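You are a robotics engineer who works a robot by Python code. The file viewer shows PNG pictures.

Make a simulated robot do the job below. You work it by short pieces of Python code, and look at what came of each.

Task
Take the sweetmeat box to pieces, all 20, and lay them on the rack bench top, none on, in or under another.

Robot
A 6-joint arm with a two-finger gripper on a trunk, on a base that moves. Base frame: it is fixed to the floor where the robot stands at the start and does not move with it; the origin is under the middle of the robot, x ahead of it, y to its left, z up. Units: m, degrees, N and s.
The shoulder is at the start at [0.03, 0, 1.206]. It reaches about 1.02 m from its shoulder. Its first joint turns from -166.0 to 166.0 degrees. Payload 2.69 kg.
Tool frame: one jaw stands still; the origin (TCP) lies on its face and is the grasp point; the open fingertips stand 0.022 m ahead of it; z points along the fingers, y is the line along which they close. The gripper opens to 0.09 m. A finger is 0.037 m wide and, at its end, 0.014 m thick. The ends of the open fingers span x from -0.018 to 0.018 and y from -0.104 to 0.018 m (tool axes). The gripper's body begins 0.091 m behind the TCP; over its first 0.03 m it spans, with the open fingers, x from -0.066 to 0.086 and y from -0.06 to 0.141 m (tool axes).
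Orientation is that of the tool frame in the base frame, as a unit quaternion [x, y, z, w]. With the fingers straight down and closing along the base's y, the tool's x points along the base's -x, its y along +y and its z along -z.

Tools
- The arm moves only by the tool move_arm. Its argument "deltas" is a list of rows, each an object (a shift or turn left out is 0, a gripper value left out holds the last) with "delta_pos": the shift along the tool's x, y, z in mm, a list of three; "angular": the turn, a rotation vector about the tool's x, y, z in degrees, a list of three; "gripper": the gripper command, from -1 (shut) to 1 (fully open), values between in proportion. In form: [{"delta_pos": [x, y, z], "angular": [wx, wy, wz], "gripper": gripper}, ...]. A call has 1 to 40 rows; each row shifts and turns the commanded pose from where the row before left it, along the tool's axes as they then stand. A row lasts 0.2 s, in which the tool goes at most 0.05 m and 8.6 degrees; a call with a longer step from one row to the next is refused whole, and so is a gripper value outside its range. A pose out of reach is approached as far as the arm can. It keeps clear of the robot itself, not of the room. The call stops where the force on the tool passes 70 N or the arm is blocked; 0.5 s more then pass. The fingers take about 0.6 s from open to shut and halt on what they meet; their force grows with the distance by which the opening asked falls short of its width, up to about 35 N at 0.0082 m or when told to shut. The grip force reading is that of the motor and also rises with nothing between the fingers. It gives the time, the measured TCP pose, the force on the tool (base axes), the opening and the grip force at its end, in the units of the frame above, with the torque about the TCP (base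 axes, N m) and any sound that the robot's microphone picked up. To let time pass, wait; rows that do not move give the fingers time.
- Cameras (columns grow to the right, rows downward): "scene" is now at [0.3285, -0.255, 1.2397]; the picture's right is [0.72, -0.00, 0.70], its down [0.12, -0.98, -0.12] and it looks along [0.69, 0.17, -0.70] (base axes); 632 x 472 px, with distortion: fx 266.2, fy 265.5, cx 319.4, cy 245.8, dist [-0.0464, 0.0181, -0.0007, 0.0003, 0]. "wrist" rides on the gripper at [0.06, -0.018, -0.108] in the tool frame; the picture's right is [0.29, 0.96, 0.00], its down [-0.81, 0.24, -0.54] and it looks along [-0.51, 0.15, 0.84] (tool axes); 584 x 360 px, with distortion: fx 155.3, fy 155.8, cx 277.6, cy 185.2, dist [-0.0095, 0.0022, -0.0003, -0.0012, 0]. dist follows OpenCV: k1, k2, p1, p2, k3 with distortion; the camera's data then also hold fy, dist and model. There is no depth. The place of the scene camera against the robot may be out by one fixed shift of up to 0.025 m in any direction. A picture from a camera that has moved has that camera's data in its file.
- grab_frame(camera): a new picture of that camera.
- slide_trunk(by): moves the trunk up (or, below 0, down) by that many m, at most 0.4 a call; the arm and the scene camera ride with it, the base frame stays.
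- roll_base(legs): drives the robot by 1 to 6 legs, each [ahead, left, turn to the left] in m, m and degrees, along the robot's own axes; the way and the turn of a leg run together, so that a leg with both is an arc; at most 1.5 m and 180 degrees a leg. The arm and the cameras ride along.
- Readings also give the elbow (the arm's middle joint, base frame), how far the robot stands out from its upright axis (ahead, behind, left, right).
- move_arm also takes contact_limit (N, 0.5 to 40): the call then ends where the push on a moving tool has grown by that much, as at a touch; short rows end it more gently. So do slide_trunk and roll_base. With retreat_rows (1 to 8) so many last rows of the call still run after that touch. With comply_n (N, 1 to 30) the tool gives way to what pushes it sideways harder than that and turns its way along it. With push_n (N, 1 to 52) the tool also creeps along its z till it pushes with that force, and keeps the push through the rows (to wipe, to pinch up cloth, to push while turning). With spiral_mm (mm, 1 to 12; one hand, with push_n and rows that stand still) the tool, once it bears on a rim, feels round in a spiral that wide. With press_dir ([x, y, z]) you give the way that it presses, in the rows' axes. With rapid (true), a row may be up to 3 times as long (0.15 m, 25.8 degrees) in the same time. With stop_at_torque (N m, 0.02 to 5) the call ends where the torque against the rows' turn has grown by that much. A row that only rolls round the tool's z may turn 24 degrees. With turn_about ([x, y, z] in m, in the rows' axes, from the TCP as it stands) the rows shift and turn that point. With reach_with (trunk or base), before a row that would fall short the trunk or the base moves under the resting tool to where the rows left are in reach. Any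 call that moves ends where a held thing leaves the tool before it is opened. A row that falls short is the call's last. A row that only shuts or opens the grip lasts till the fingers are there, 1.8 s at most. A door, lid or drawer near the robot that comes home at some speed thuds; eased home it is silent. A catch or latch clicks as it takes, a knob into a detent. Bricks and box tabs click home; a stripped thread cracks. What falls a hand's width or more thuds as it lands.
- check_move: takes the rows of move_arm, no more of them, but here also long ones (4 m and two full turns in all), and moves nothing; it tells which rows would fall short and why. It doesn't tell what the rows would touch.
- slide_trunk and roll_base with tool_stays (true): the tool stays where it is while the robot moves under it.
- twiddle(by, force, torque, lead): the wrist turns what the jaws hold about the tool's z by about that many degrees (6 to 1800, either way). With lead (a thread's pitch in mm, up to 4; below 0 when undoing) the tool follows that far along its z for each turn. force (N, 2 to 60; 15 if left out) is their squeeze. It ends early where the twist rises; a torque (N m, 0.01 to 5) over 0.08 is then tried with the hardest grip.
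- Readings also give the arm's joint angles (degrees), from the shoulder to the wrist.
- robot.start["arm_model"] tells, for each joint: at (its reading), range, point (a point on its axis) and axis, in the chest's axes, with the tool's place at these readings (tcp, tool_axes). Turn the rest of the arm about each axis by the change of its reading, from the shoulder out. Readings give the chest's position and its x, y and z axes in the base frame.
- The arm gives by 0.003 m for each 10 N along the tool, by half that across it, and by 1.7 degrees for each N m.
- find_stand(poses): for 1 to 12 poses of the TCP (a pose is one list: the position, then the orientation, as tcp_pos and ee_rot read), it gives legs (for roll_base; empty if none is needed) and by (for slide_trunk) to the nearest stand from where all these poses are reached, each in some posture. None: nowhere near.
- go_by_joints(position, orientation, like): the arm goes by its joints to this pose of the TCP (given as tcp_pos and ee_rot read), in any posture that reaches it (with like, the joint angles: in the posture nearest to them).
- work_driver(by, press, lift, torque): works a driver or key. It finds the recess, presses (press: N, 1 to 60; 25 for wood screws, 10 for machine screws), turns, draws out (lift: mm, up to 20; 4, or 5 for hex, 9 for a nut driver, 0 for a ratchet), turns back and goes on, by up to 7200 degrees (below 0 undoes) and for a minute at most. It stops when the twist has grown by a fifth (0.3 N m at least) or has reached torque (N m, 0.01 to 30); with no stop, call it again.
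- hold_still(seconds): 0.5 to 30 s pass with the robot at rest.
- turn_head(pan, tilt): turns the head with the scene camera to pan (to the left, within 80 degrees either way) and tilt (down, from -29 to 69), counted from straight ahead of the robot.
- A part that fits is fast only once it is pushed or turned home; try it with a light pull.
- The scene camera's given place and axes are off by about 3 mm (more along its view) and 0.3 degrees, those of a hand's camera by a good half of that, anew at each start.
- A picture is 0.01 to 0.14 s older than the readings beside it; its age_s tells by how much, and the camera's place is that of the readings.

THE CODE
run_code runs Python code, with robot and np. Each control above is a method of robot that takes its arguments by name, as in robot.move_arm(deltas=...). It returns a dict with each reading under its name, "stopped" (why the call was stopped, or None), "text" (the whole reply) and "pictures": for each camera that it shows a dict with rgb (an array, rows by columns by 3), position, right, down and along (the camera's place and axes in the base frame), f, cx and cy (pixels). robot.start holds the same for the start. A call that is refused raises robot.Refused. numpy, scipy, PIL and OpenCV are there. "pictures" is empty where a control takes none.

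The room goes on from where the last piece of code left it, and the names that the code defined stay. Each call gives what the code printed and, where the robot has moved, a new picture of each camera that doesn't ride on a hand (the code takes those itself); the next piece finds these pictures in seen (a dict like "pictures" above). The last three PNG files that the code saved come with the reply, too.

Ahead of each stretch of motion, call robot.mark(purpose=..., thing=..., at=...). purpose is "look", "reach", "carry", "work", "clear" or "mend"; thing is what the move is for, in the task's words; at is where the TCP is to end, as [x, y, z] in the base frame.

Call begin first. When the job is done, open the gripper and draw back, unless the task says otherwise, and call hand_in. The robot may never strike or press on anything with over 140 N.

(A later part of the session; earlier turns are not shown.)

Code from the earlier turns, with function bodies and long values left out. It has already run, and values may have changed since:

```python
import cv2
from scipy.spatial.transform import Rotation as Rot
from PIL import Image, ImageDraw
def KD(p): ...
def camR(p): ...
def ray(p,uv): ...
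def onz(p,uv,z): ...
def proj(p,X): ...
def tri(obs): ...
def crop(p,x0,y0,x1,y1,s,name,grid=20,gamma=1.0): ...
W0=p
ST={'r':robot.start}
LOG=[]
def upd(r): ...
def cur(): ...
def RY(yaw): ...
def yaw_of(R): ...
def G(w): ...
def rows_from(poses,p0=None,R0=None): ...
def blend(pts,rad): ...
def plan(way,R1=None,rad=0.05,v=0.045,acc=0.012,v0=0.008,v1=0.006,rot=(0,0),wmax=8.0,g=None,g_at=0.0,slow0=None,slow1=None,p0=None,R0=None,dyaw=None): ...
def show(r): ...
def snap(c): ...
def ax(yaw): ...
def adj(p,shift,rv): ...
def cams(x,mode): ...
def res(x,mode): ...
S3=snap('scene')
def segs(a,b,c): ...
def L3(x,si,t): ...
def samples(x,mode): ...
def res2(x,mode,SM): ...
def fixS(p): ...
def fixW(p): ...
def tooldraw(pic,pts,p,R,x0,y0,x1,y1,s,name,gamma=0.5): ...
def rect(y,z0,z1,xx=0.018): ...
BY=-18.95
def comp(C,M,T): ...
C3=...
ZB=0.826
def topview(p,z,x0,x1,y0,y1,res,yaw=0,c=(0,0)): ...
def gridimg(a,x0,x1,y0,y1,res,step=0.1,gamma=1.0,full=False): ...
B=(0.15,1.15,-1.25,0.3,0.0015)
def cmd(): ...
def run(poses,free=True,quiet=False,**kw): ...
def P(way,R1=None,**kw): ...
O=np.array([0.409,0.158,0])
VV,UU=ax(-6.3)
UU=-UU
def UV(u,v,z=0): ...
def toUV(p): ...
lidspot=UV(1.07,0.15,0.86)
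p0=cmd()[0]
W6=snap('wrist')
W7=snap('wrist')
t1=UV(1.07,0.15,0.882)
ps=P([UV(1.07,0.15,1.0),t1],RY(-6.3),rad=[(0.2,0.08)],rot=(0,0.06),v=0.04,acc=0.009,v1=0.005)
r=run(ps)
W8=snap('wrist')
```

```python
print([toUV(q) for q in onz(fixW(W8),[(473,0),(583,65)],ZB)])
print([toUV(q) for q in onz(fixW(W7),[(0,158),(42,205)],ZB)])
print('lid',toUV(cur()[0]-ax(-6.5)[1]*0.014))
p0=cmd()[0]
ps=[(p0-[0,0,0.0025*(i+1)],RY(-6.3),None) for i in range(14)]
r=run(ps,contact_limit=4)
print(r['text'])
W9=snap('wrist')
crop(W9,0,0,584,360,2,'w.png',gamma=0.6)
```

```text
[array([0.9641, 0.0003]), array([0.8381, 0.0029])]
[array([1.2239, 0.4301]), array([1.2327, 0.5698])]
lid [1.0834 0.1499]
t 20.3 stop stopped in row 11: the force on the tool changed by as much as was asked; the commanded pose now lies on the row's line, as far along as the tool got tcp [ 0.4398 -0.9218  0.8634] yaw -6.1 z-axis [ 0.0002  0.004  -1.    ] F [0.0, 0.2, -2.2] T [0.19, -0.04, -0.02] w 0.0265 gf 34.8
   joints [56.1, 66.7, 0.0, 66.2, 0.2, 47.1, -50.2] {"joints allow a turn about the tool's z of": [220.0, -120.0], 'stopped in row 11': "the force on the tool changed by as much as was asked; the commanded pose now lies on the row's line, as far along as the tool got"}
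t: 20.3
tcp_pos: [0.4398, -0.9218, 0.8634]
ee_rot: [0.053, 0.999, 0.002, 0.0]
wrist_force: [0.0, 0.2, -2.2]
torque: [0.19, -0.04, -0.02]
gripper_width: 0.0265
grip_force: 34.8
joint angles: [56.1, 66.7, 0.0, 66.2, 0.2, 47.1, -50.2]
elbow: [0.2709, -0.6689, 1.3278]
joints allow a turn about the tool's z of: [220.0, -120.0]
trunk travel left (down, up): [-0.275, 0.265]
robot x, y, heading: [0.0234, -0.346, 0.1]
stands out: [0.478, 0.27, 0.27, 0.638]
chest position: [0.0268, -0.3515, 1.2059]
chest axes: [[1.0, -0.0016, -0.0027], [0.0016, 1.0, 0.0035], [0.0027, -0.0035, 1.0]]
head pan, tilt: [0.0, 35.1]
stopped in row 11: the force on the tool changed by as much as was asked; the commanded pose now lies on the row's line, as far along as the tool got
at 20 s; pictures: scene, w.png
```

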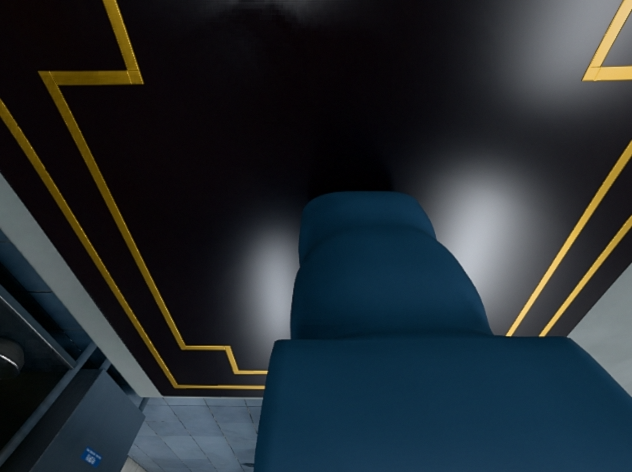

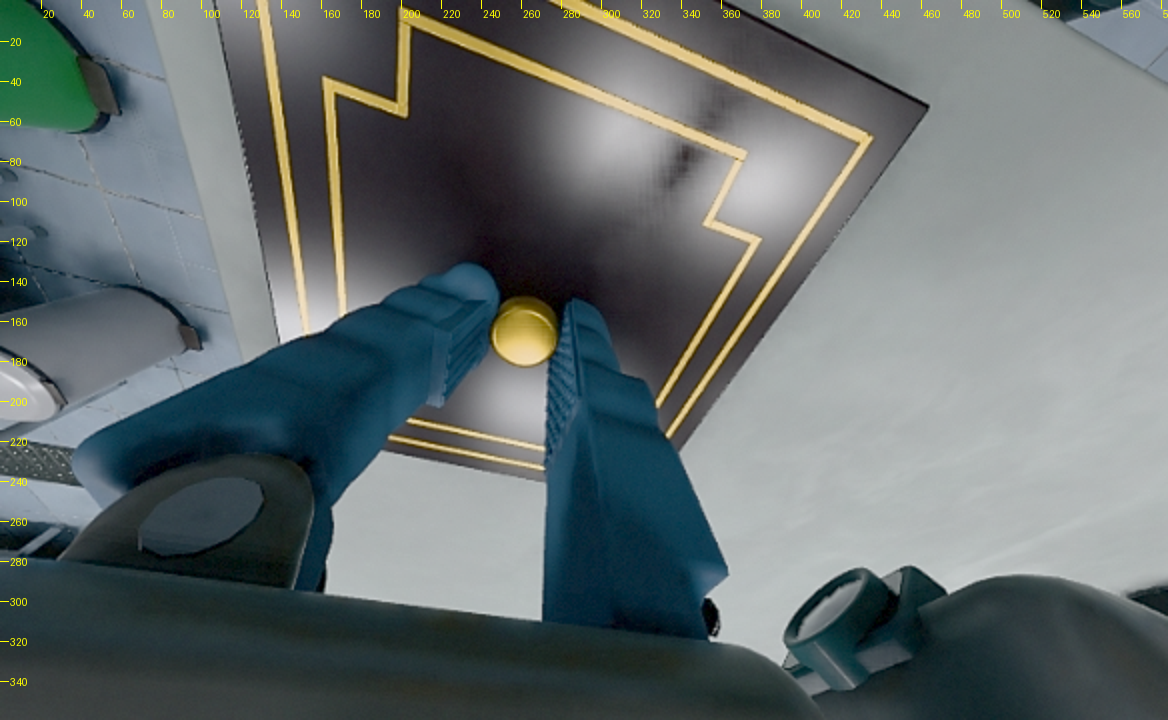

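```python
print(onz(fixW(W7),[(439.5,141),(483,97),(483,148.5),(507,170),(554,136),(552,96),(553,25)],0.94))
robot.mark(purpose='clear',thing='lid of the sweetmeat box',at=[float(x) for x in cmd()[0]+[0,0,0.05]])
p0,R0=cmd()
r=run([(p0,R0,G(0.04))],free=False)
ex,ey=ax(-6.3)
hov=np.array([0.685,-0.125,1.085])
ps=P([p0+ey*0.003+[0,0,0.008],p0+ey*0.003+[0,0,0.2],np.array([0.66,-0.25,1.10]),hov],RY(BY),rad=[0.003,(0.15,0.25),0.1],rot=(0.05,0.0),g=G(0.03),g_at=0.08)
print(len(ps),robot.check_move(deltas=rows_from(ps,*cmd()))['text'])
robot.mark(purpose='reach',thing='first dish of the red tier',at=[float(x) for x in hov])
r=run(ps)
Wa=snap('wrist'); Sa=snap('scene')
crop(Wa,120,0,440,240,4,'w.png',gamma=0.8)
crop(Sa,0,0,632,472,2,'s.png',gamma=0.8)
```

```text
[[ 0.6605 -0.2348  0.94  ]
 [ 0.6064 -0.2088  0.94  ]
 [ 0.6741 -0.1638  0.94  ]
 [ 0.7118 -0.1008  0.94  ]
 [ 0.6594 -0.0757  0.94  ]
 [ 0.6088 -0.124   0.94  ]
 [ 0.5446 -0.1818  0.94  ]]
   err persist [ 1.8  0.2 -1.3] [0.12 0.11 0.  ] reset [ 1.8  0.2 -1.3] [0.12 0.11 0.  ]
t 20.9 stop None tcp [ 0.4416 -0.9216  0.8621] yaw -6.1 z-axis [-0.0017  0.0061 -1.    ] F [-0.2, 0.3, 0.4] T [0.01, -0.01, 0.02] w 0.0406 gf 0.2
   joints [56.1, 66.8, 0.0, 66.0, 0.2, 47.3, -50.2] {'mean force': [-0.21, 0.86, -0.75], "joints allow a turn about the tool's z of": [220.0, -120.0]}
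25 every row is in reach
   err persist [ 2.3 -0.5 -6.4] [-0.11  0.02 -0.28] reset [ 0.1 -0.2 -6.3] [-0.23 -0.09 -0.28]
t 27.0 stop None tcp [ 0.6873 -0.1255  1.0786] yaw -19.2 z-axis [-0.0003 -0.002  -1.    ] F [0.1, 1.0, -0.1] T [-0.02, 0.0, 0.0] w 0.0302 gf 0.2
   joints [-19.3, 45.7, 0.0, 72.3, 0.0, 62.0, 38.4] {"joints allow a turn about the tool's z of": [130.0, -210.0]}
at 27 s; pictures: scene, w.png, s.png
```

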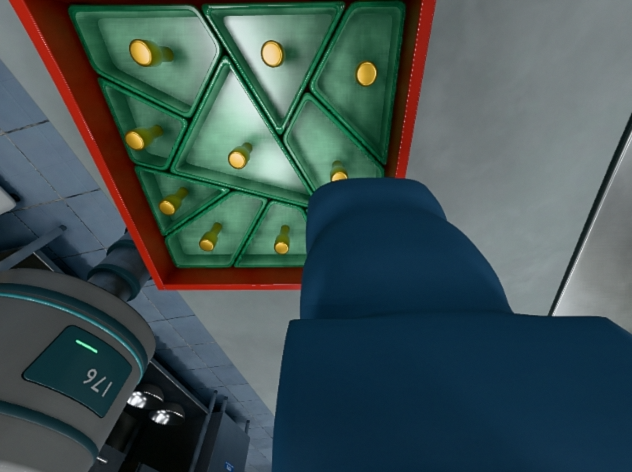

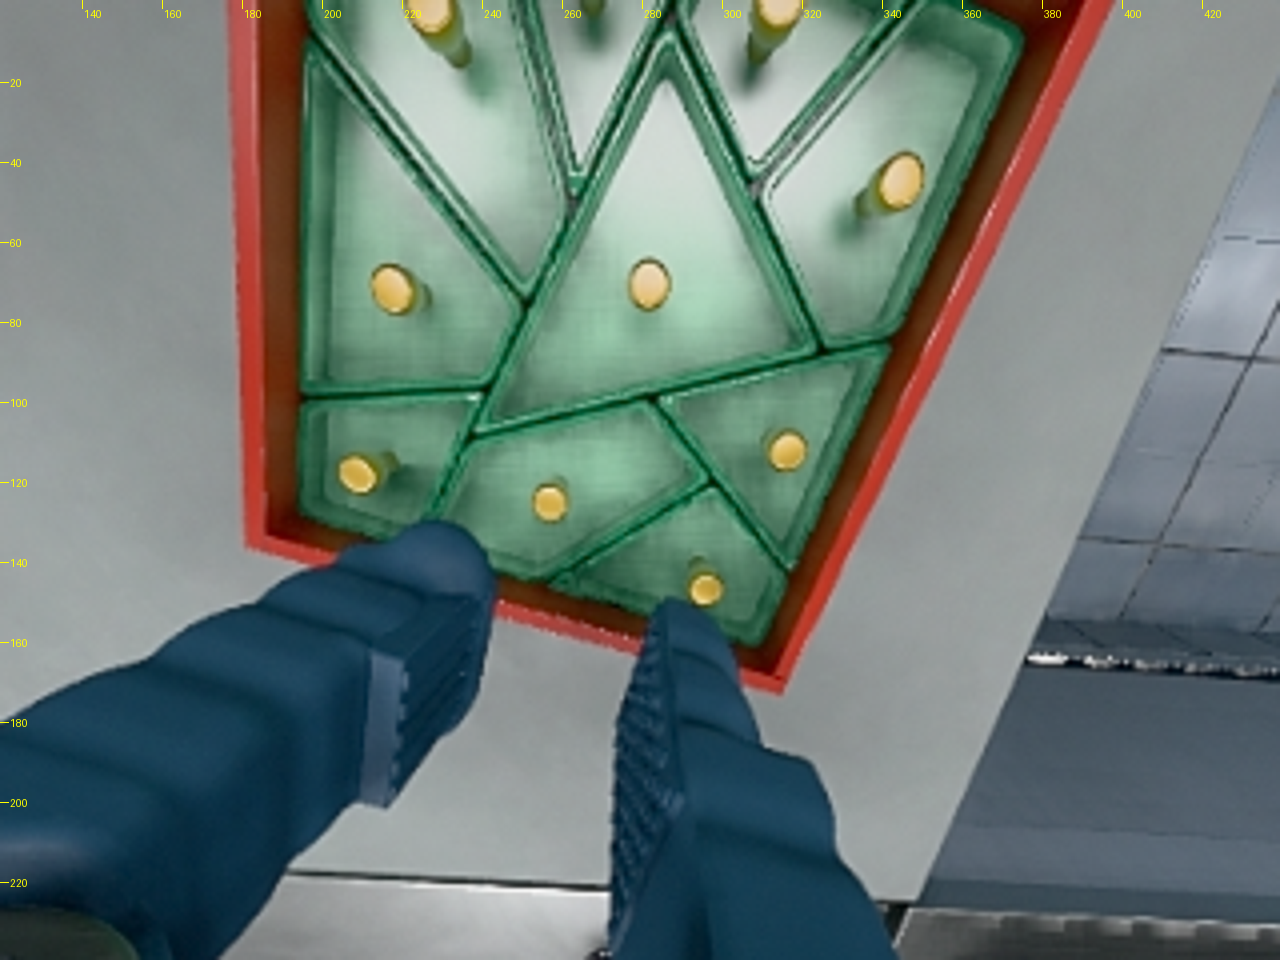

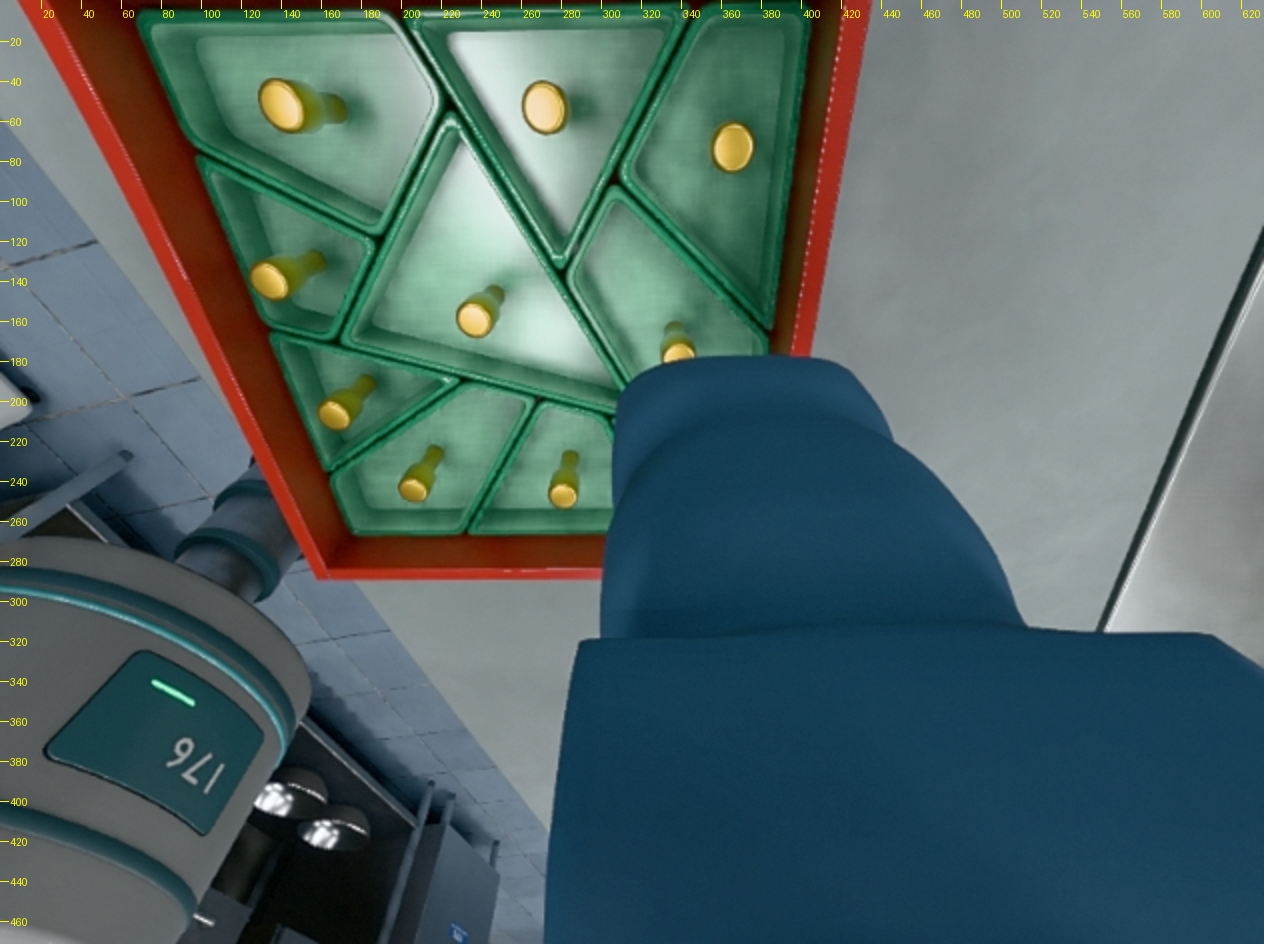

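```python
from scipy import ndimage as ndi
def pegtops(p,thr=140,amin=15):
    im=p['rgb'].astype(float)
    m=(im[...,0]>thr)&(im[...,1]>0.62*im[...,0])&(im[...,0]-im[...,2]>35)&(im[...,0]>im[...,1]+8)
    m=ndi.binary_fill_holes(m); lab,n=ndi.label(m); out=[]
    for i in range(1,n+1):
        yy,xx=np.nonzero(lab==i)
        if len(xx)<amin: continue
        c=np.cov(np.c_[xx,yy].T); ev=np.linalg.eigvalsh(c); fill=len(xx)/(4*np.pi*np.sqrt(max(ev[0]*ev[1],1e-9)))
        if ev[0]/ev[1]<0.2 or fill<0.85: continue
        edge=xx.min()==0 or yy.min()==0 or xx.max()==im.shape[1]-1 or yy.max()==im.shape[0]-1
        out.append((xx.mean(),yy.mean(),4*np.sqrt(ev[0]),4*np.sqrt(ev[1]),edge))
    return np.array(out)
print(pegtops(Wa)); print(pegtops(Sa)); print(pegtops(W7))
wa,sa,w7=fixW(Wa),fixS(Sa),fixW(W7)
ow={'A':(344.8,44.8),'B':(316.3,112),'C':(295.8,146.5),'E':(281.6,70.5),'F':(256.8,125),'J':(209,117.7),'I':(217.5,71.5)}
os_={'A':(140.5,52),'B':(272,53),'C':(366,73),'D':(134.5,139),'E':(237,159),'G':(167,206.5),'H':(206.5,243.5),'I':(281.5,247)}
o7={'J':(439.5,141),'I':(483,97),'F':(483,148.5),'C':(507,170),'B':(554,136),'E':(552,96),'H':(553,25)}
def near(T,uv):
    d=np.linalg.norm(T[:,:2]-uv,axis=1); return T[d.argmin(),:2] if d.min()<3 else np.array(uv)
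Tw,Ts,T7=pegtops(Wa),pegtops(Sa),pegtops(W7)
for k in 'ABCDEFGHIJ':
    if k in ow and k in os_: print(k,'ws',tri([(wa,near(Tw,ow[k])),(sa,near(Ts,os_[k]))]))
    if k in ow and k in o7: print(k,'w7',tri([(wa,near(Tw,ow[k])),(w7,near(T7,o7[k]))]))
    if k in os_ and k in o7: print(k,'s7',tri([(sa,near(Ts,os_[k])),(w7,near(T7,o7[k]))]))
```

```text
[[226.9265   3.0147   8.3435  10.8845   1.    ]
 [314.6      2.2182   6.596   11.1521   1.    ]
 [344.8947  44.9474   9.552   12.8603   0.    ]
 [281.8667  70.7867   8.997   10.7541   0.    ]
 [217.5584  72.       8.7127  11.4286   0.    ]
 [316.5    112.5      7.9086   9.1054   0.    ]
 [209.     118.3455   7.505    9.5272   0.    ]
 [257.     125.25     7.4262   8.3539   0.    ]
 [295.8718 147.1282   6.7746   7.4472   0.    ]]
[[140.8715  52.3017  17.6005  26.0227   0.    ]
 [271.7351  53.4216  19.4143  24.3619   0.    ]
 [366.1502  73.3123  18.6648  22.8006   0.    ]
 [134.8333 139.8698  12.5927  19.5947   0.    ]
 [236.8291 159.4523  14.6751  17.3716   0.    ]
 [338.4205 175.8977   7.9466  15.3078   0.    ]
 [167.7553 206.266    8.0283  15.5589   0.    ]
 [207.2969 243.4844   6.5388  12.9173   0.    ]
 [281.4078 247.2621  10.5542  12.5662   0.    ]]
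[[483.7176  97.6471   7.7443  14.1675   0.    ]
 [439.1111 142.2037   6.5053  10.7936   0.    ]
 [482.6154 149.1538   5.803   11.6112   0.    ]
 [261.2851 168.161   28.8134  30.0591   0.    ]
 [505.5106 169.8511   5.5705  11.0097   0.    ]]
A ws (array([ 0.5846, -0.0368,  0.9318]), [array([-0.3,  0.1]), array([-0.6, -0.5])])
B ws (array([ 0.6614, -0.0654,  0.9312]), [array([-0.4,  0.2]), array([-0.8, -0.7])])
B w7 (array([ 0.661 , -0.0656,  0.9343]), [array([-0. ,  0.2]), array([ 0.2, -0.2])])
B s7 (array([ 0.6616, -0.066 ,  0.9344]), [array([-0.8,  0.1]), array([-0.5,  0.3])])
C ws (array([ 0.7142, -0.0956,  0.9319]), [array([-0.3,  0.3]), array([-0.8, -0.6])])
C w7 (array([ 0.7134, -0.0955,  0.9351]), [array([-0.1,  0.4]), array([ 0.2, -0.4])])
C s7 (array([ 0.7141, -0.0958,  0.9354]), [array([-0.1,  0. ]), array([-0. ,  0.1])])
E ws (array([ 0.6083, -0.1169,  0.9332]), [array([-0.4,  0.3]), array([-0.7, -0.5])])
E w7 (array([ 0.6087, -0.1165,  0.9353]), [array([-0. ,  0.5]), array([ 0.5, -0.5])])
E s7 (array([ 0.6094, -0.1169,  0.9354]), [array([-0.2,  0. ]), array([-0.2,  0.1])])
F w7 (array([ 0.6762, -0.157 ,  0.9351]), [array([-0. ,  0.5]), array([ 0.3, -0.5])])
H s7 (array([ 0.5441, -0.176 ,  0.9352]), [array([-0.6,  0.2]), array([-0.9,  0.7])])
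I ws (array([ 0.6065, -0.2031,  0.9336]), [array([-0.3,  0.4]), array([-0.7, -0.4])])
I w7 (array([ 0.6069, -0.202 ,  0.9355]), [array([0.1, 0.6]), array([ 0.5, -0.6])])
I s7 (array([ 0.6077, -0.2024,  0.9357]), [array([-0.1,  0. ]), array([-0.1,  0.1])])
J w7 (array([ 0.6633, -0.2293,  0.9351]), [array([0. , 0.4]), array([ 0.2, -0.4])])
at 27 s; pictures: none, as the robot has not moved
```

```python
# junctions of dishes
for n,a,b in [('B tip',(282,98.5),(281.5,133)),('A/B/E',(324.5,87),(223.5,54.5)),('A/D/E',(308.5,45.5),(189,118)),('E/H/I',(250.7,75),(266.5,199.5)),('B/C/F',(297,119.5),(307.5,89.5))]:
    print(n,tri([(wa,a),(sa,b)]))
print('rim far-left outer',tri([(wa,(315.2,173)),(w7,(514,194))]))
print('rim far-right outer',tri([(wa,(180.8,136)),(w7,(406.5,160))]))
print('peg feet', tri([(wa,(235,14.5)),(sa,(216.5,224.5))]), tri([(wa,(335.5,51)),(sa,(168,54))]))
Bc=np.array([0.6161,-0.1332])
BB=(-0.13,0.13,-0.13,0.13,0.0003)
for z in (0.905,):
    a=gridimg(topview(sa,z,*BB,yaw=BY,c=Bc),*BB,step=0.02); b=gridimg(topview(wa,z,*BB,yaw=BY,c=Bc),*BB,step=0.02)
    a.save('a.png'); b.save('b.png')
```

```text
B tip (array([ 0.6422, -0.1163,  0.9025]), [array([ 0., -0.]), array([0.1, 0. ])])
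A/B/E (array([ 0.6289, -0.0539,  0.918 ]), [array([-0.4,  0.2]), array([-0.9, -0.8])])
A/D/E (array([ 0.5802, -0.0795,  0.9107]), [array([-0.4,  0.3]), array([-0.7, -0.5])])
E/H/I (array([ 0.6102, -0.1605,  0.9192]), [array([ 0.1, -0.1]), array([0.1, 0.1])])
B/C/F (array([ 0.6739, -0.0928,  0.9113]), [array([-0.4,  0.3]), array([-0.8, -0.7])])
rim far-left outer (array([ 0.7573, -0.061 ,  0.9449]), [array([ 0. , -0.2]), array([-0. ,  0.2])])
rim far-right outer (array([ 0.6853, -0.2758,  0.9456]), [array([0. , 0.4]), array([ 0.1, -0.4])])
peg feet (array([ 0.5448, -0.1742,  0.9044]), [array([ 0.2, -0.3]), array([0.4, 0.2])]) (array([ 0.5852, -0.0376,  0.8976]), [array([-0.1,  0.1]), array([-0.2, -0.2])])
at 27 s; pictures: a.png, b.png
```

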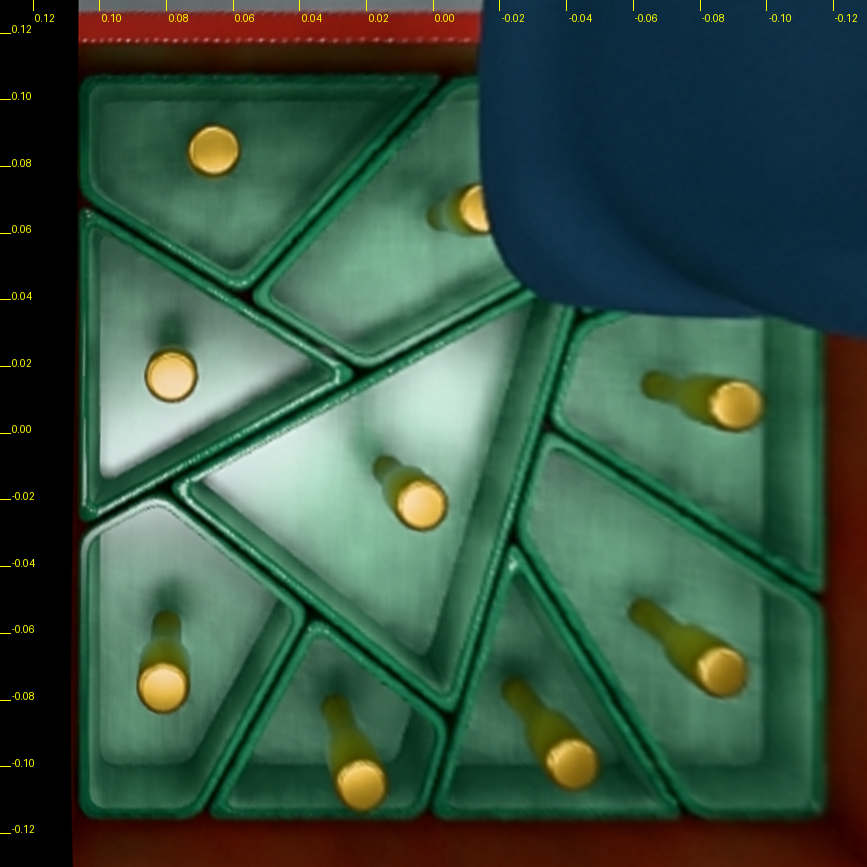

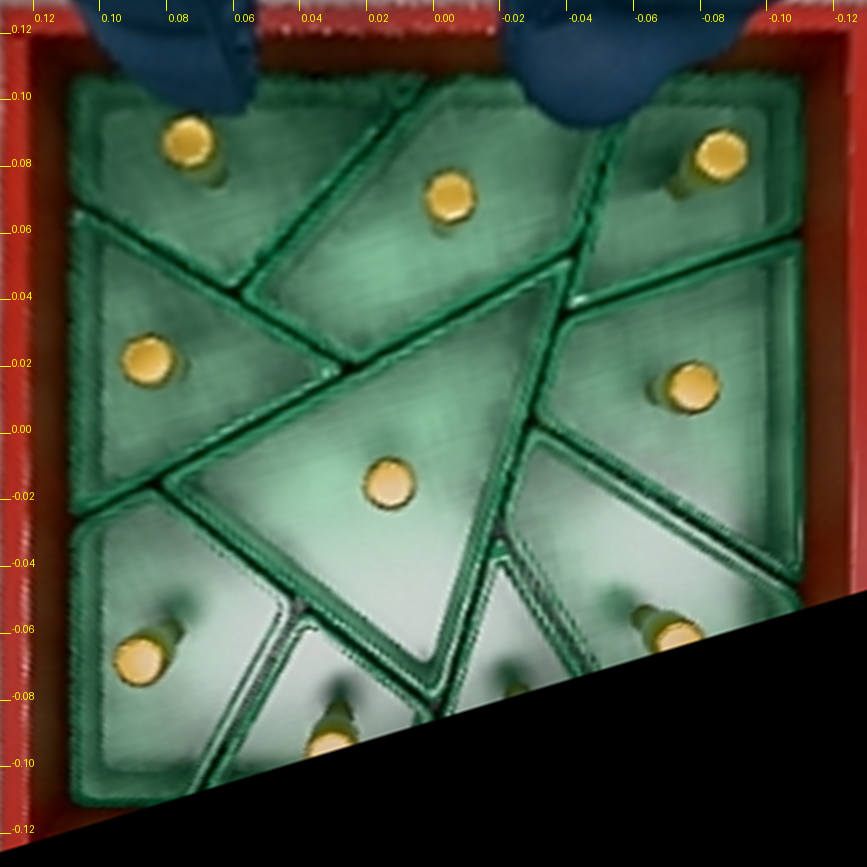

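```python
ex,ey=ax(BY)
def toB(p): d=np.atleast_2d(p)[:,:2]-Bc; return np.c_[d@ex[:2],d@ey[:2]]
def fromB(q,z): return np.array([Bc[0],Bc[1],z])+ex*q[0]+ey*q[1]
z=0.912
a=topview(sa,z,*BB,yaw=BY,c=Bc); b=topview(wa,z,*BB,yaw=BY,c=Bc)
gridimg(a,*BB,step=0.02).save('a.png'); gridimg(b,*BB,step=0.02).save('b.png')
ZP=0.935
pw={k:toB(onz(wa,near(Tw,v),ZP))[0] for k,v in ow.items()}
psn={k:toB(onz(sa,v,ZP))[0] for k,v in os_.items()}
for k in 'ABCDEFGHIJ': print(k,pw.get(k),psn.get(k))
# finger profile
def onplane_tool(pic,p,R,uv,x):
    o=R.inv().apply(pic['position']-p); d=R.inv().apply(ray(pic,uv)); return o+d*((x-o[0])/d[:,0])[:,None]
pa,Ra=cur()
print('fixed',np.round(onplane_tool(wa,pa,Ra,[(286,149),(295,152),(302,160),(306,173),(310,186),(322,191),(327,200),(329,214),(338,228),(350,260),(362,287)],0.015)*1000,1))
print('moving .030',np.round(onplane_tool(wa,pa,Ra,[(243.5,145),(238,133),(228,129),(218,133),(212,138),(203,140),(195,146),(185,152),(170,156),(157,165),(135,170),(120,177)],0.015)*1000,1))
print('pad',np.round(onplane_tool(wa,pa,Ra,[(238,148),(220,163)],0.0145)*1000,1))
print('rim',toB(onz(wa,[(315.2,173),(180.8,136),(177,0),(398.5,0),(185.5,133),(389,0),(186.5,0)],0.9455)))
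print('rim s',toB(onz(sa,[(157.5,289),(300,288.5),(9,0),(434.5,0),(420,0),(21,0)],0.9455)))
```

```text
A [-0.0605  0.0803] [-0.0592  0.0807]
B [0.0202 0.0782] [0.022  0.0786]
C [0.0791 0.0671] [0.0806 0.0674]
D None [-0.0841  0.0296]
E [-0.013   0.0133] [-0.0114  0.0135]
F [ 0.0639 -0.0031] None
G None [-0.0786 -0.0254]
H None [-0.0545 -0.0638]
I [ 0.013  -0.0684] [ 0.0146 -0.0683]
J [ 0.0752 -0.0757] None
fixed [[ 15.    4.2  27.4]
 [ 15.   13.   26.6]
 [ 15.   17.8  11.5]
 [ 15.   17.5 -12. ]
 [ 15.   17.4 -29.4]
 [ 15.   25.  -31.6]
 [ 15.   25.9 -40.3]
 [ 15.   23.4 -52.7]
 [ 15.   25.3 -61.3]
 [ 15.   24.6 -77.1]
 [ 15.   24.9 -86.3]]
moving .030 [[ 15.  -31.3   6.7]
 [ 15.  -41.   31.7]
 [ 15.  -50.7  34.5]
 [ 15.  -53.8  16.5]
 [ 15.  -53.6   2.4]
 [ 15.  -56.7  -5.7]
 [ 15.  -56.6 -18.1]
 [ 15.  -57.2 -28.9]
 [ 15.  -60.5 -37.1]
 [ 15.  -60.2 -47.6]
 [ 15.  -64.1 -54.8]
 [ 15.  -64.9 -60.9]]
pad [[ 14.5 -33.8  -1. ]
 [ 14.5 -37.8 -29.8]]
rim [[ 0.1101  0.114 ]
 [ 0.1112 -0.1125]
 [-0.0382 -0.1121]
 [-0.1066  0.1141]
 [ 0.1043 -0.1054]
 [-0.1037  0.1044]
 [-0.0412 -0.1024]]
rim s [[-0.1137 -0.112 ]
 [ 0.0301 -0.1114]
 [-0.1131  0.1016]
 [ 0.1127  0.1008]
 [ 0.105   0.1008]
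 [-0.107   0.1019]]
at 27 s; pictures: a.png, b.png
```

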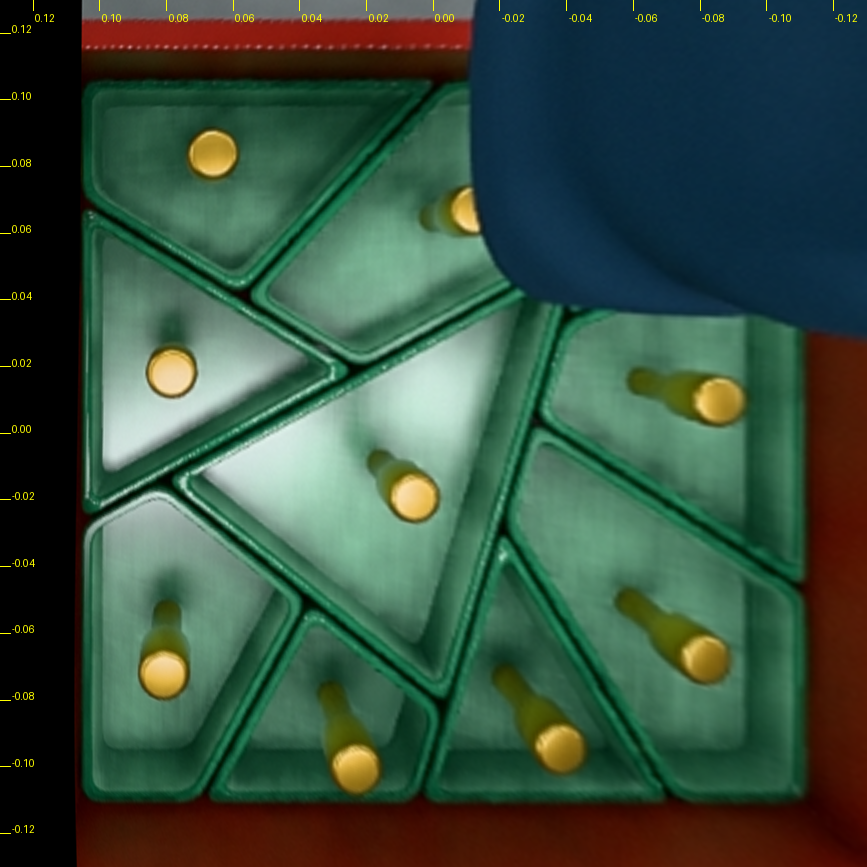

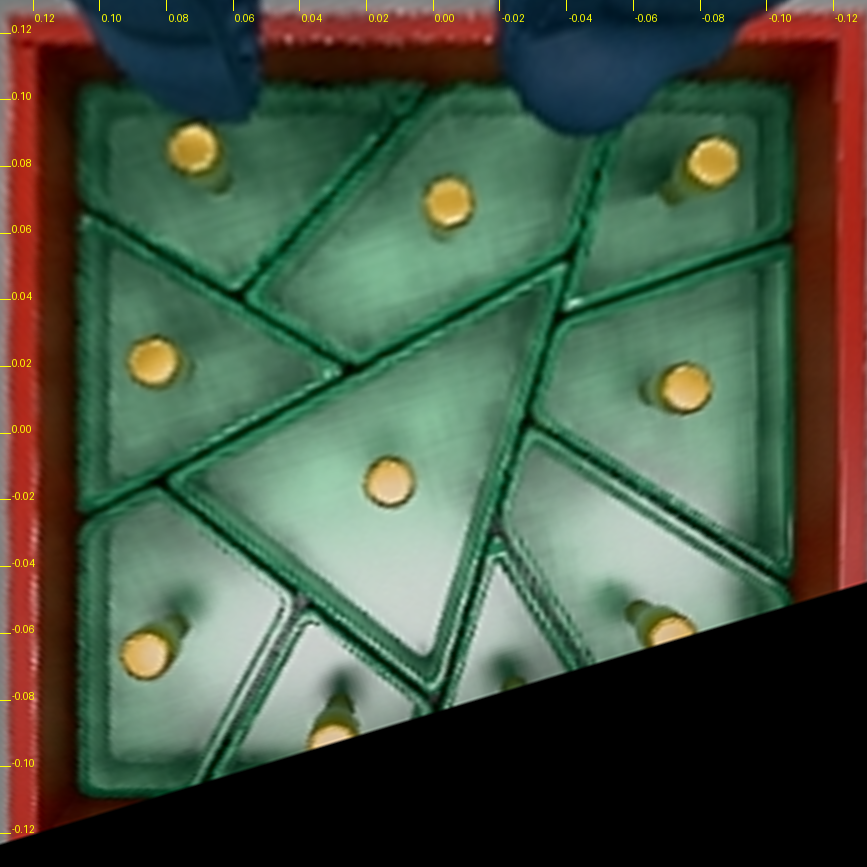

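```python
v={1:(0.0656,0.105),2:(0.0404,0.056),3:(0.019,0.024),4:(0.105,0.001),5:(0.105,-0.055),6:(0.0524,-0.041),7:(0.0345,-0.036),8:(0.057,-0.105),9:(0.003,-0.0275),10:(-0.046,-0.105),11:(-0.030,-0.018),12:(-0.0805,-0.001),13:(-0.049,0.039),14:(-0.0145,0.0795),15:(-0.025,0.105),16:(-0.105,0.070),17:(-0.105,0.005),18:(-0.105,-0.066),'nl':(-.105,.105),'fl':(.105,.105),'nr':(-.105,-.105),'fr':(.105,-.105)}
PL={'A':[15,14,13,16,'nl'],'B':[1,3,15],'C':['fl',4,2,1],'D':[13,12,17,16],'E':[14,6,12],'F':[4,5,6,3,2],'G':[11,18,17],'H':[9,10,'nr',18,11],'I':[7,8,10,9],'J':[5,'fr',8,7]}
PEG={k:(np.mean([q for q in (pw.get(k),None if k not in psn else psn[k]-[0.0015,0.0002]) if q is not None],0)) for k in PL}
POLY={k:np.array([v[i] for i in PL[k]])-PEG[k] for k in PL}
def rot2(a): a=np.radians(a); return np.array([[np.cos(a),-np.sin(a)],[np.sin(a),np.cos(a)]])
def sep(Pa,Pb):
    best=-1e9
    for A_,B_ in ((Pa,Pb),(Pb,Pa)):
        e=np.roll(A_,-1,0)-A_; n=np.c_[e[:,1],-e[:,0]]; n/=np.linalg.norm(n,axis=1,keepdims=True)
        n*=np.sign(((A_-A_.mean(0))*n).sum(1))[:,None]
        best=max(best,((B_@n.T).min(0)-(A_*n).sum(1)).max())
    return best
from scipy.optimize import minimize
import itertools
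keys=list(PL)
# bench coordinates here: (v, -u), same handedness as the box's
def lay(x): return {k:POLY[k]+x[2*i:2*i+2] for i,k in enumerate(keys)}
def cons(x):
    L=lay(x); c=[sep(L[a],L[b])-x[-1] for a,b in itertools.combinations(keys,2)]
    for k in keys: c+=[L[k][:,0].min()-0.03,0.33-L[k][:,0].max(),(-L[k][:,1]).min()-0.645,0.945-(-L[k][:,1]).max()]
    return np.array(c)
x0=np.r_[np.concatenate([PEG[k]*1.5+[0.18,-0.795] for k in keys]),0.01]
s=minimize(lambda x:-x[-1]+0.2*((x-x0)[:-1]**2).sum(),x0,constraints={'type':'ineq','fun':cons},method='SLSQP',options={'maxiter':200}); print(s.success,s.x[-1])
SPOT={k:UV(-s.x[2*i+1],s.x[2*i])[:2] for i,k in enumerate(keys)}
DROT={k:-6.3 for k in keys}   # yaw of the box's axes for this dish, once laid down
SH=np.array([0.0534,-0.346])
for k in keys: print(k,PEG[k],SPOT[k],toUV(SPOT[k]),'reach %.3f'%np.linalg.norm(SPOT[k]-SH))
def drawplan(extra=[],name='plan.png'):
    im=Image.new('RGB',(1300,700),'white'); d=ImageDraw.Draw(im)
    f=lambda q:(30+toUV(q)[0]*1000,670-toUV(q)[1]*1000)
    d.polygon([f(UV(0,0)),f(UV(1.228,0)),f(UV(1.228,0.61)),f(UV(0,0.61))],outline='black')
    sq=np.array([(1,1),(1,-1),(-1,-1),(-1,1)])*0.113
    for c,yw in [(Bc,BY),(UV(1.083,0.15)[:2],-6.3)]+extra: d.polygon([f(q) for q in sq@rot2(yw).T+c],outline='red')
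    for k in SPOT:
        d.polygon([f(q) for q in POLY[k]@rot2(DROT[k]).T+SPOT[k]],outline='green'); d.text(f(SPOT[k]),k,fill='black')
    d.line([f(SH+0.75*np.array([np.cos(a),np.sin(a)])) for a in np.linspace(-1.3,1.0,60)],fill='blue')
    im.save(name)
drawplan([(UV(0.85,0.47)[:2],-6.3)])
```

```text
True 0.03361458914418868
A [-0.0606  0.0804] [ 0.4325 -0.5182] [0.6696 0.0975] reach 0.416
B [0.0204 0.0783] [ 0.5489 -0.5332] [0.6717 0.2149] reach 0.530
C [0.0791 0.0671] [ 0.6348 -0.5682] [0.6971 0.3041] reach 0.622
D [-0.0856  0.0294] [ 0.3762 -0.5892] [0.7462 0.0494] reach 0.404
E [-0.0129  0.0133] [ 0.4806 -0.6287] [0.7741 0.1575] reach 0.512
F [ 0.0639 -0.0031] [ 0.5974 -0.6701] [0.8024 0.2782] reach 0.633
G [-0.0801 -0.0256] [ 0.3719 -0.6788] [0.8358 0.0549] reach 0.461
H [-0.056 -0.064] [ 0.4041 -0.7509] [0.904  0.0949] reach 0.536
I [ 0.013  -0.0684] [ 0.5117 -0.7673] [0.9084 0.2036] reach 0.623
J [ 0.0752 -0.0757] [ 0.6073 -0.7822] [0.9128 0.3002] reach 0.705
at 27 s; pictures: plan.png
```

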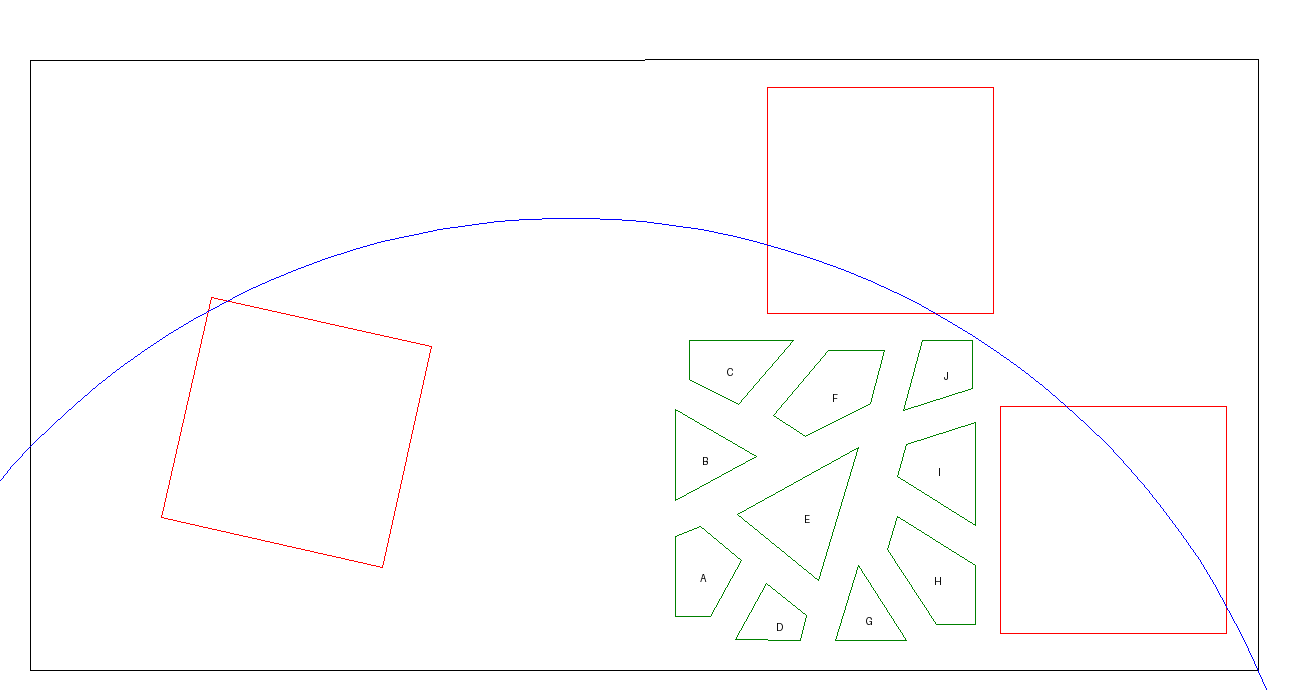

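```python
def skew(a): return np.array([[0,-a[2],a[1]],[a[2],0,-a[0]],[-a[1],a[0],0]])
ST['C']=(cur()[0],Rot.from_rotvec(np.radians([-0.3,0.05,-0.2]))*RY(BY))
ST['Pk']=np.diag([0.001**2]*3+[np.radians(0.2)**2]*3)
def run(poses,free=True,quiet=False,**kw):
    Cb=cmd(); rows=rows_from(poses,*Cb)
    for i in range(0,len(rows),40):
        r=upd(robot.move_arm(deltas=rows[i:i+40],**kw)); LOG.append(r['text'])
        if r['stopped']: break
    M=cur(); T=(np.array(poses[-1][0],float),poses[-1][1])
    if r['stopped']:
        pts=np.array([Cb[0]]+[q[0] for q in poses]); best=(1e9,)
        for j in range(len(poses)):
            d=pts[j+1]-pts[j]; t=np.clip((M[0]-pts[j])@d/max(d@d,1e-12),0,1); q=pts[j]+t*d; e=np.linalg.norm(q-M[0])
            if e<best[0]: best=(e,q,poses[j][1])
        ST['C']=(best[1],best[2]); ST['Pk'][:3,:3]+=np.eye(3)*0.001**2
    else:
        F=np.eye(6); F[:3,3:]=-skew(T[0]-Cb[0]); L=np.linalg.norm(T[0]-Cb[0])
        Pk=F@ST['Pk']@F.T+np.diag([(0.0002+0.002*L)**2]*3+[np.radians(0.02)**2]*3)
        y=np.r_[M[0]-T[0],(M[1]*T[1].inv()).as_rotvec()]
        if not quiet: print('   err',np.round(y[:3]*1000,1),np.round(np.degrees(y[3:]),2))
        if free:
            K=Pk@np.linalg.inv(Pk+np.diag([0.0007**2]*3+[np.radians(0.3)**2]*3)); dx=K@y; Pk=(np.eye(6)-K)@Pk
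            T=(T[0]+dx[:3],Rot.from_rotvec(dx[3:])*T[1])
        ST['C']=T; ST['Pk']=Pk
    if not quiet: show(r)
    return r
def show(r):
    p,R=cur(); s=r['stopped']
    extra={k:v for k,v in r.items() if k not in ('pictures','text','stopped','t','tcp_pos','ee_rot','wrist_force','torque','gripper_width','grip_force','joint angles','elbow','trunk travel left (down, up)','robot x, y, heading','stands out','chest position','chest axes','head pan, tilt') and not k.startswith('stopped in') and not k.startswith('joints allow')}
    print('t',r.get('t'),'| STOP '+s[:70] if s else '','tcp',p,'yaw %.1f'%yaw_of(R),'tilt',np.round(R.as_matrix()[:2,2]*57.3,1),'F',r.get('wrist_force'),'T',r.get('torque'),'w',r.get('gripper_width'),'gf',r.get('grip_force'),'J7',r['joint angles'][-1],extra or '')
def findpeg(pic,xy,z,rad=0.0072):
    """fit the bright top disc of a peg in a plan view at its height"""
    res_=0.0002; h=0.02
    a=topview(pic,z,-h,h,-h,h,res_,c=xy).astype(float)
    m=(a[...,0]>120)&(a[...,0]-a[...,2]>30)&(a[...,0]>a[...,1]+5)&(a[...,1]>0.6*a[...,0])
    Rr=a[...,0]*ndi.binary_dilation(ndi.binary_fill_holes(m),iterations=6)
    n=int(0.009/res_); yy,xx=np.mgrid[-n:n+1,-n:n+1]; rr=np.hypot(xx,yy)*res_
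    ker=(rr<rad*0.9)*1.0; ker/=ker.sum(); k2=((rr>rad*1.0)&(rr<rad*1.25))*1.0; k2/=k2.sum()
    sc=cv2.filter2D(Rr,-1,ker-0.7*k2,borderType=cv2.BORDER_CONSTANT); i,j=np.unravel_index(sc.argmax(),sc.shape)
    return np.array([xy[0]+h-i*res_,xy[1]+h-j*res_]),sc.max(),a.astype('u1'),(j,i)
PW={k:fromB(PEG[k],0)[:2] for k in PEG}
ZTOP={k:0.935 for k in PEG}
OPEN=0.024; GAP=0.0095; SEAT=0.006
def tcp_for(xy,yaw,z,dy,dx=0.0):
    e1,e2=ax(yaw); return np.array([xy[0],xy[1],z])+e2*dy+e1*dx
def look_peg(k,name='w.png'):
    W=snap('wrist'); w=fixW(W)
    xy,sc,a,c=findpeg(w,PW[k],ZTOP[k]); print('peg',k,xy,'shift',np.round((xy-PW[k])*1000,1),'score %.0f'%sc)
    im=crop(W,150,60,400,260,4,name,gamma=0.7); t=Image.fromarray(a); d=ImageDraw.Draw(t); d.ellipse([c[0]-36,c[1]-36,c[0]+36,c[1]+36],outline=(255,0,0)); im.paste(t,(800,600)); im.save(name)
    ST['W']=W
    return xy,sc
k='F'; yaw=BY
t=tcp_for(PW[k],yaw,0.968,GAP)
robot.mark(purpose='reach',thing='dish of the red tier',at=[float(x) for x in tcp_for(PW[k],yaw,0.943,SEAT)])
r=run(P([t+[0,0,0.05],t],RY(yaw),rad=0.04,g=G(OPEN),v=0.035,v1=0.005))
xy,sc=look_peg(k); Wb=ST['W']; Sb=snap('scene')
```

```text
err [-0.5  0.4  0.1] [-0.21  0.15 -0.28]
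t 28.6  tcp [ 0.6781 -0.1475  0.9681] yaw -19.2 tilt [-0.2 -0.2] F [-0.1, -0.7, -0.5] T [0.01, -0.01, 0.01] w 0.0243 gf 0.0 J7 36.9 
peg F [ 0.6777 -0.1569] shift [2.2 0. ] score 217
at 29 s; pictures: scene, w.png
```

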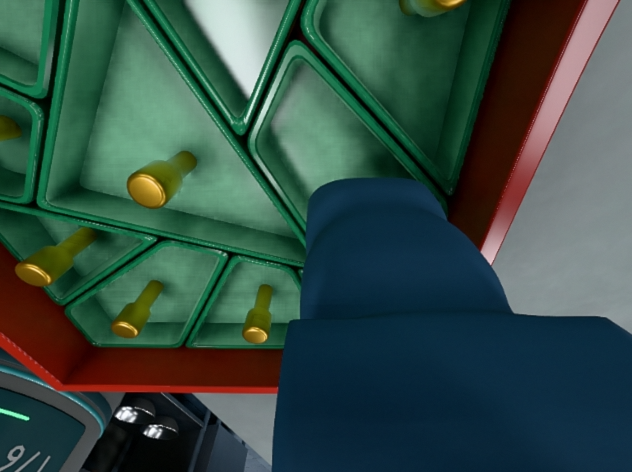

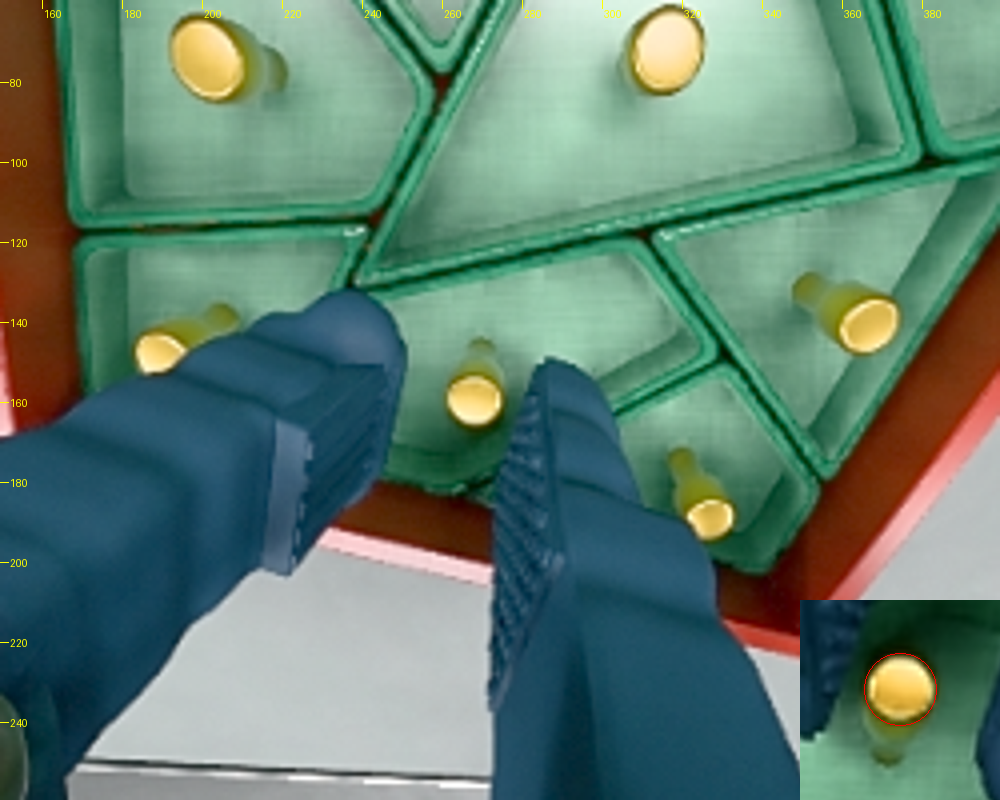

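```python
wb=fixW(Wb); sb=fixS(Sb)
for k in 'BCEFI':
    o=[]
    for pic in (wa,wb):
        xy_,sc,_,_=findpeg(pic,PW[k],0.935); o.append((pic,proj(pic,[*xy_,0.935])[0]))
    oo=list(o)
    if k in o7: oo.append((w7,o7[k]))
    print(k,tri(o),tri(oo)[0],PW[k])
for k in 'EGHI':
    o=[]
    for pic in (sa,sb):
        xy_,sc,_,_=findpeg(pic,PW[k],0.935); o.append((pic,proj(pic,[*xy_,0.935])[0]))
    print(k,'scene',tri(o),PW[k])
for n,a,b,c in [('B tip',(282,98.5),(310.3,117),(241,137)),('A/B/E',(324.5,87),(381,100),None),('E/H/I',(250.7,75),(259.5,80),(226,251)),('B/C/F',(297,119.5),(329.8,148),(300,37))]:
    print(n,tri([(wa,a),(wb,b)]), tri([(wb,b),(sb,c)]) if c else '')
```

```text
B (array([ 0.6607, -0.0671,  0.9395]), [array([-0.3,  0.5]), array([ 0.6, -0.8])]) [ 0.6615 -0.0655  0.9347] [ 0.6608 -0.0658]
C (array([ 0.7109, -0.0962,  0.9403]), [array([-0.2,  0.1]), array([ 0.3, -0.2])]) [ 0.7129 -0.0955  0.9369] [ 0.7127 -0.0954]
E (array([ 0.6094, -0.1166,  0.9399]), [array([-0. ,  0.6]), array([ 0.1, -1.2])]) [ 0.6092 -0.1161  0.9351] [ 0.6082 -0.1164]
F (array([ 0.6742, -0.1559,  0.9433]), [array([-0.2,  0.1]), array([ 0.3, -0.1])]) [ 0.6764 -0.1568  0.9353] [ 0.6755 -0.1569]
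I (array([ 0.6072, -0.2011,  0.9382]), [array([0.2, 0.6]), array([-0.3, -1.2])]) [ 0.6069 -0.2024  0.9346] [ 0.6062 -0.2022]
E scene (array([ 0.6102, -0.1166,  0.937 ]), [array([-0. , -0.1]), array([0.1, 0.2])]) [ 0.6082 -0.1164]
G scene (array([ 0.5336, -0.1321,  0.9354]), [array([0.1, 0.2]), array([-0.3, -0.3])]) [ 0.5321 -0.1314]
H scene (array([ 0.5446, -0.1762,  0.9361]), [array([0.2, 0.1]), array([-0.3, -0.2])]) [ 0.5424 -0.1756]
I scene (array([ 0.6084, -0.2021,  0.9367]), [array([0.4, 0.1]), array([-0.6, -0.2])]) [ 0.6062 -0.2022]
B tip (array([ 0.641 , -0.1171,  0.9294]), [array([-0.1,  0.3]), array([ 0.2, -0.4])]) (array([ 0.6432, -0.1149,  0.9171]), [array([ 0.2, -0.1]), array([0.5, 0.3])])
A/B/E (array([ 0.6297, -0.0549,  0.9231]), [array([-0.3,  0.9]), array([ 0.7, -1.4])]) 
E/H/I (array([ 0.6122, -0.158 ,  0.9399]), [array([-0.2,  0.7]), array([ 0.4, -1.2])]) (array([ 0.6116, -0.1595,  0.9196]), [array([ 1. , -0.9]), array([2. , 1.1])])
B/C/F (array([ 0.6719, -0.0939,  0.9233]), [array([-0.3,  0.3]), array([ 0.4, -0.5])]) (array([ 0.6749, -0.0932,  0.9176]), [array([-0.9,  0.5]), array([-2.6, -2.4])])
at 29 s; pictures: none, as the robot has not moved
```

```python
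for k in ZTOP: ZTOP[k]=0.936; PW[k]=PW[k]+[0.0015,0]
def grip(xy,yaw,z,dx=0.0,gap=GAP):
    t=tcp_for(xy,yaw,z,gap,dx); p0=cmd()[0]
    r=run(P([t+[0,0,(p0[2]-z)*0.6],t],RY(yaw),rad=0.008,v=0.007,v0=0.005,v1=0.003),contact_limit=4)
    if r['stopped']: return r
    t2=tcp_for(xy,yaw,z,SEAT,dx)
    return run([(t2,RY(yaw),G(0.016)),(t2,RY(yaw),-1.0)],free=False)
k='F'; xy=xy-[0.0005,0]
r=grip(xy,yaw,0.9435)
Wc=snap('wrist'); crop(Wc,190,110,340,230,6,'w.png',gamma=0.7)
```

```text
err [0.7 0.5 1. ] [0.15 0.21 0.19]
t 30.0  tcp [ 0.681  -0.1474  0.9445] yaw -18.8 tilt [-0.2  0.2] F [0.0, 0.5, 1.1] T [-0.02, 0.0, 0.03] w 0.0243 gf 0.0 J7 35.9 
   err [-0.1  0.1 -0.1] [0.17 0.32 0.19]
t 30.8  tcp [ 0.679  -0.1511  0.9434] yaw -18.8 tilt [-0.3  0.2] F [0.6, 0.7, 0.3] T [-0.01, 0.03, 0.02] w 0.0 gf 24.5 J7 35.6
at 31 s; pictures: scene, w.png
```

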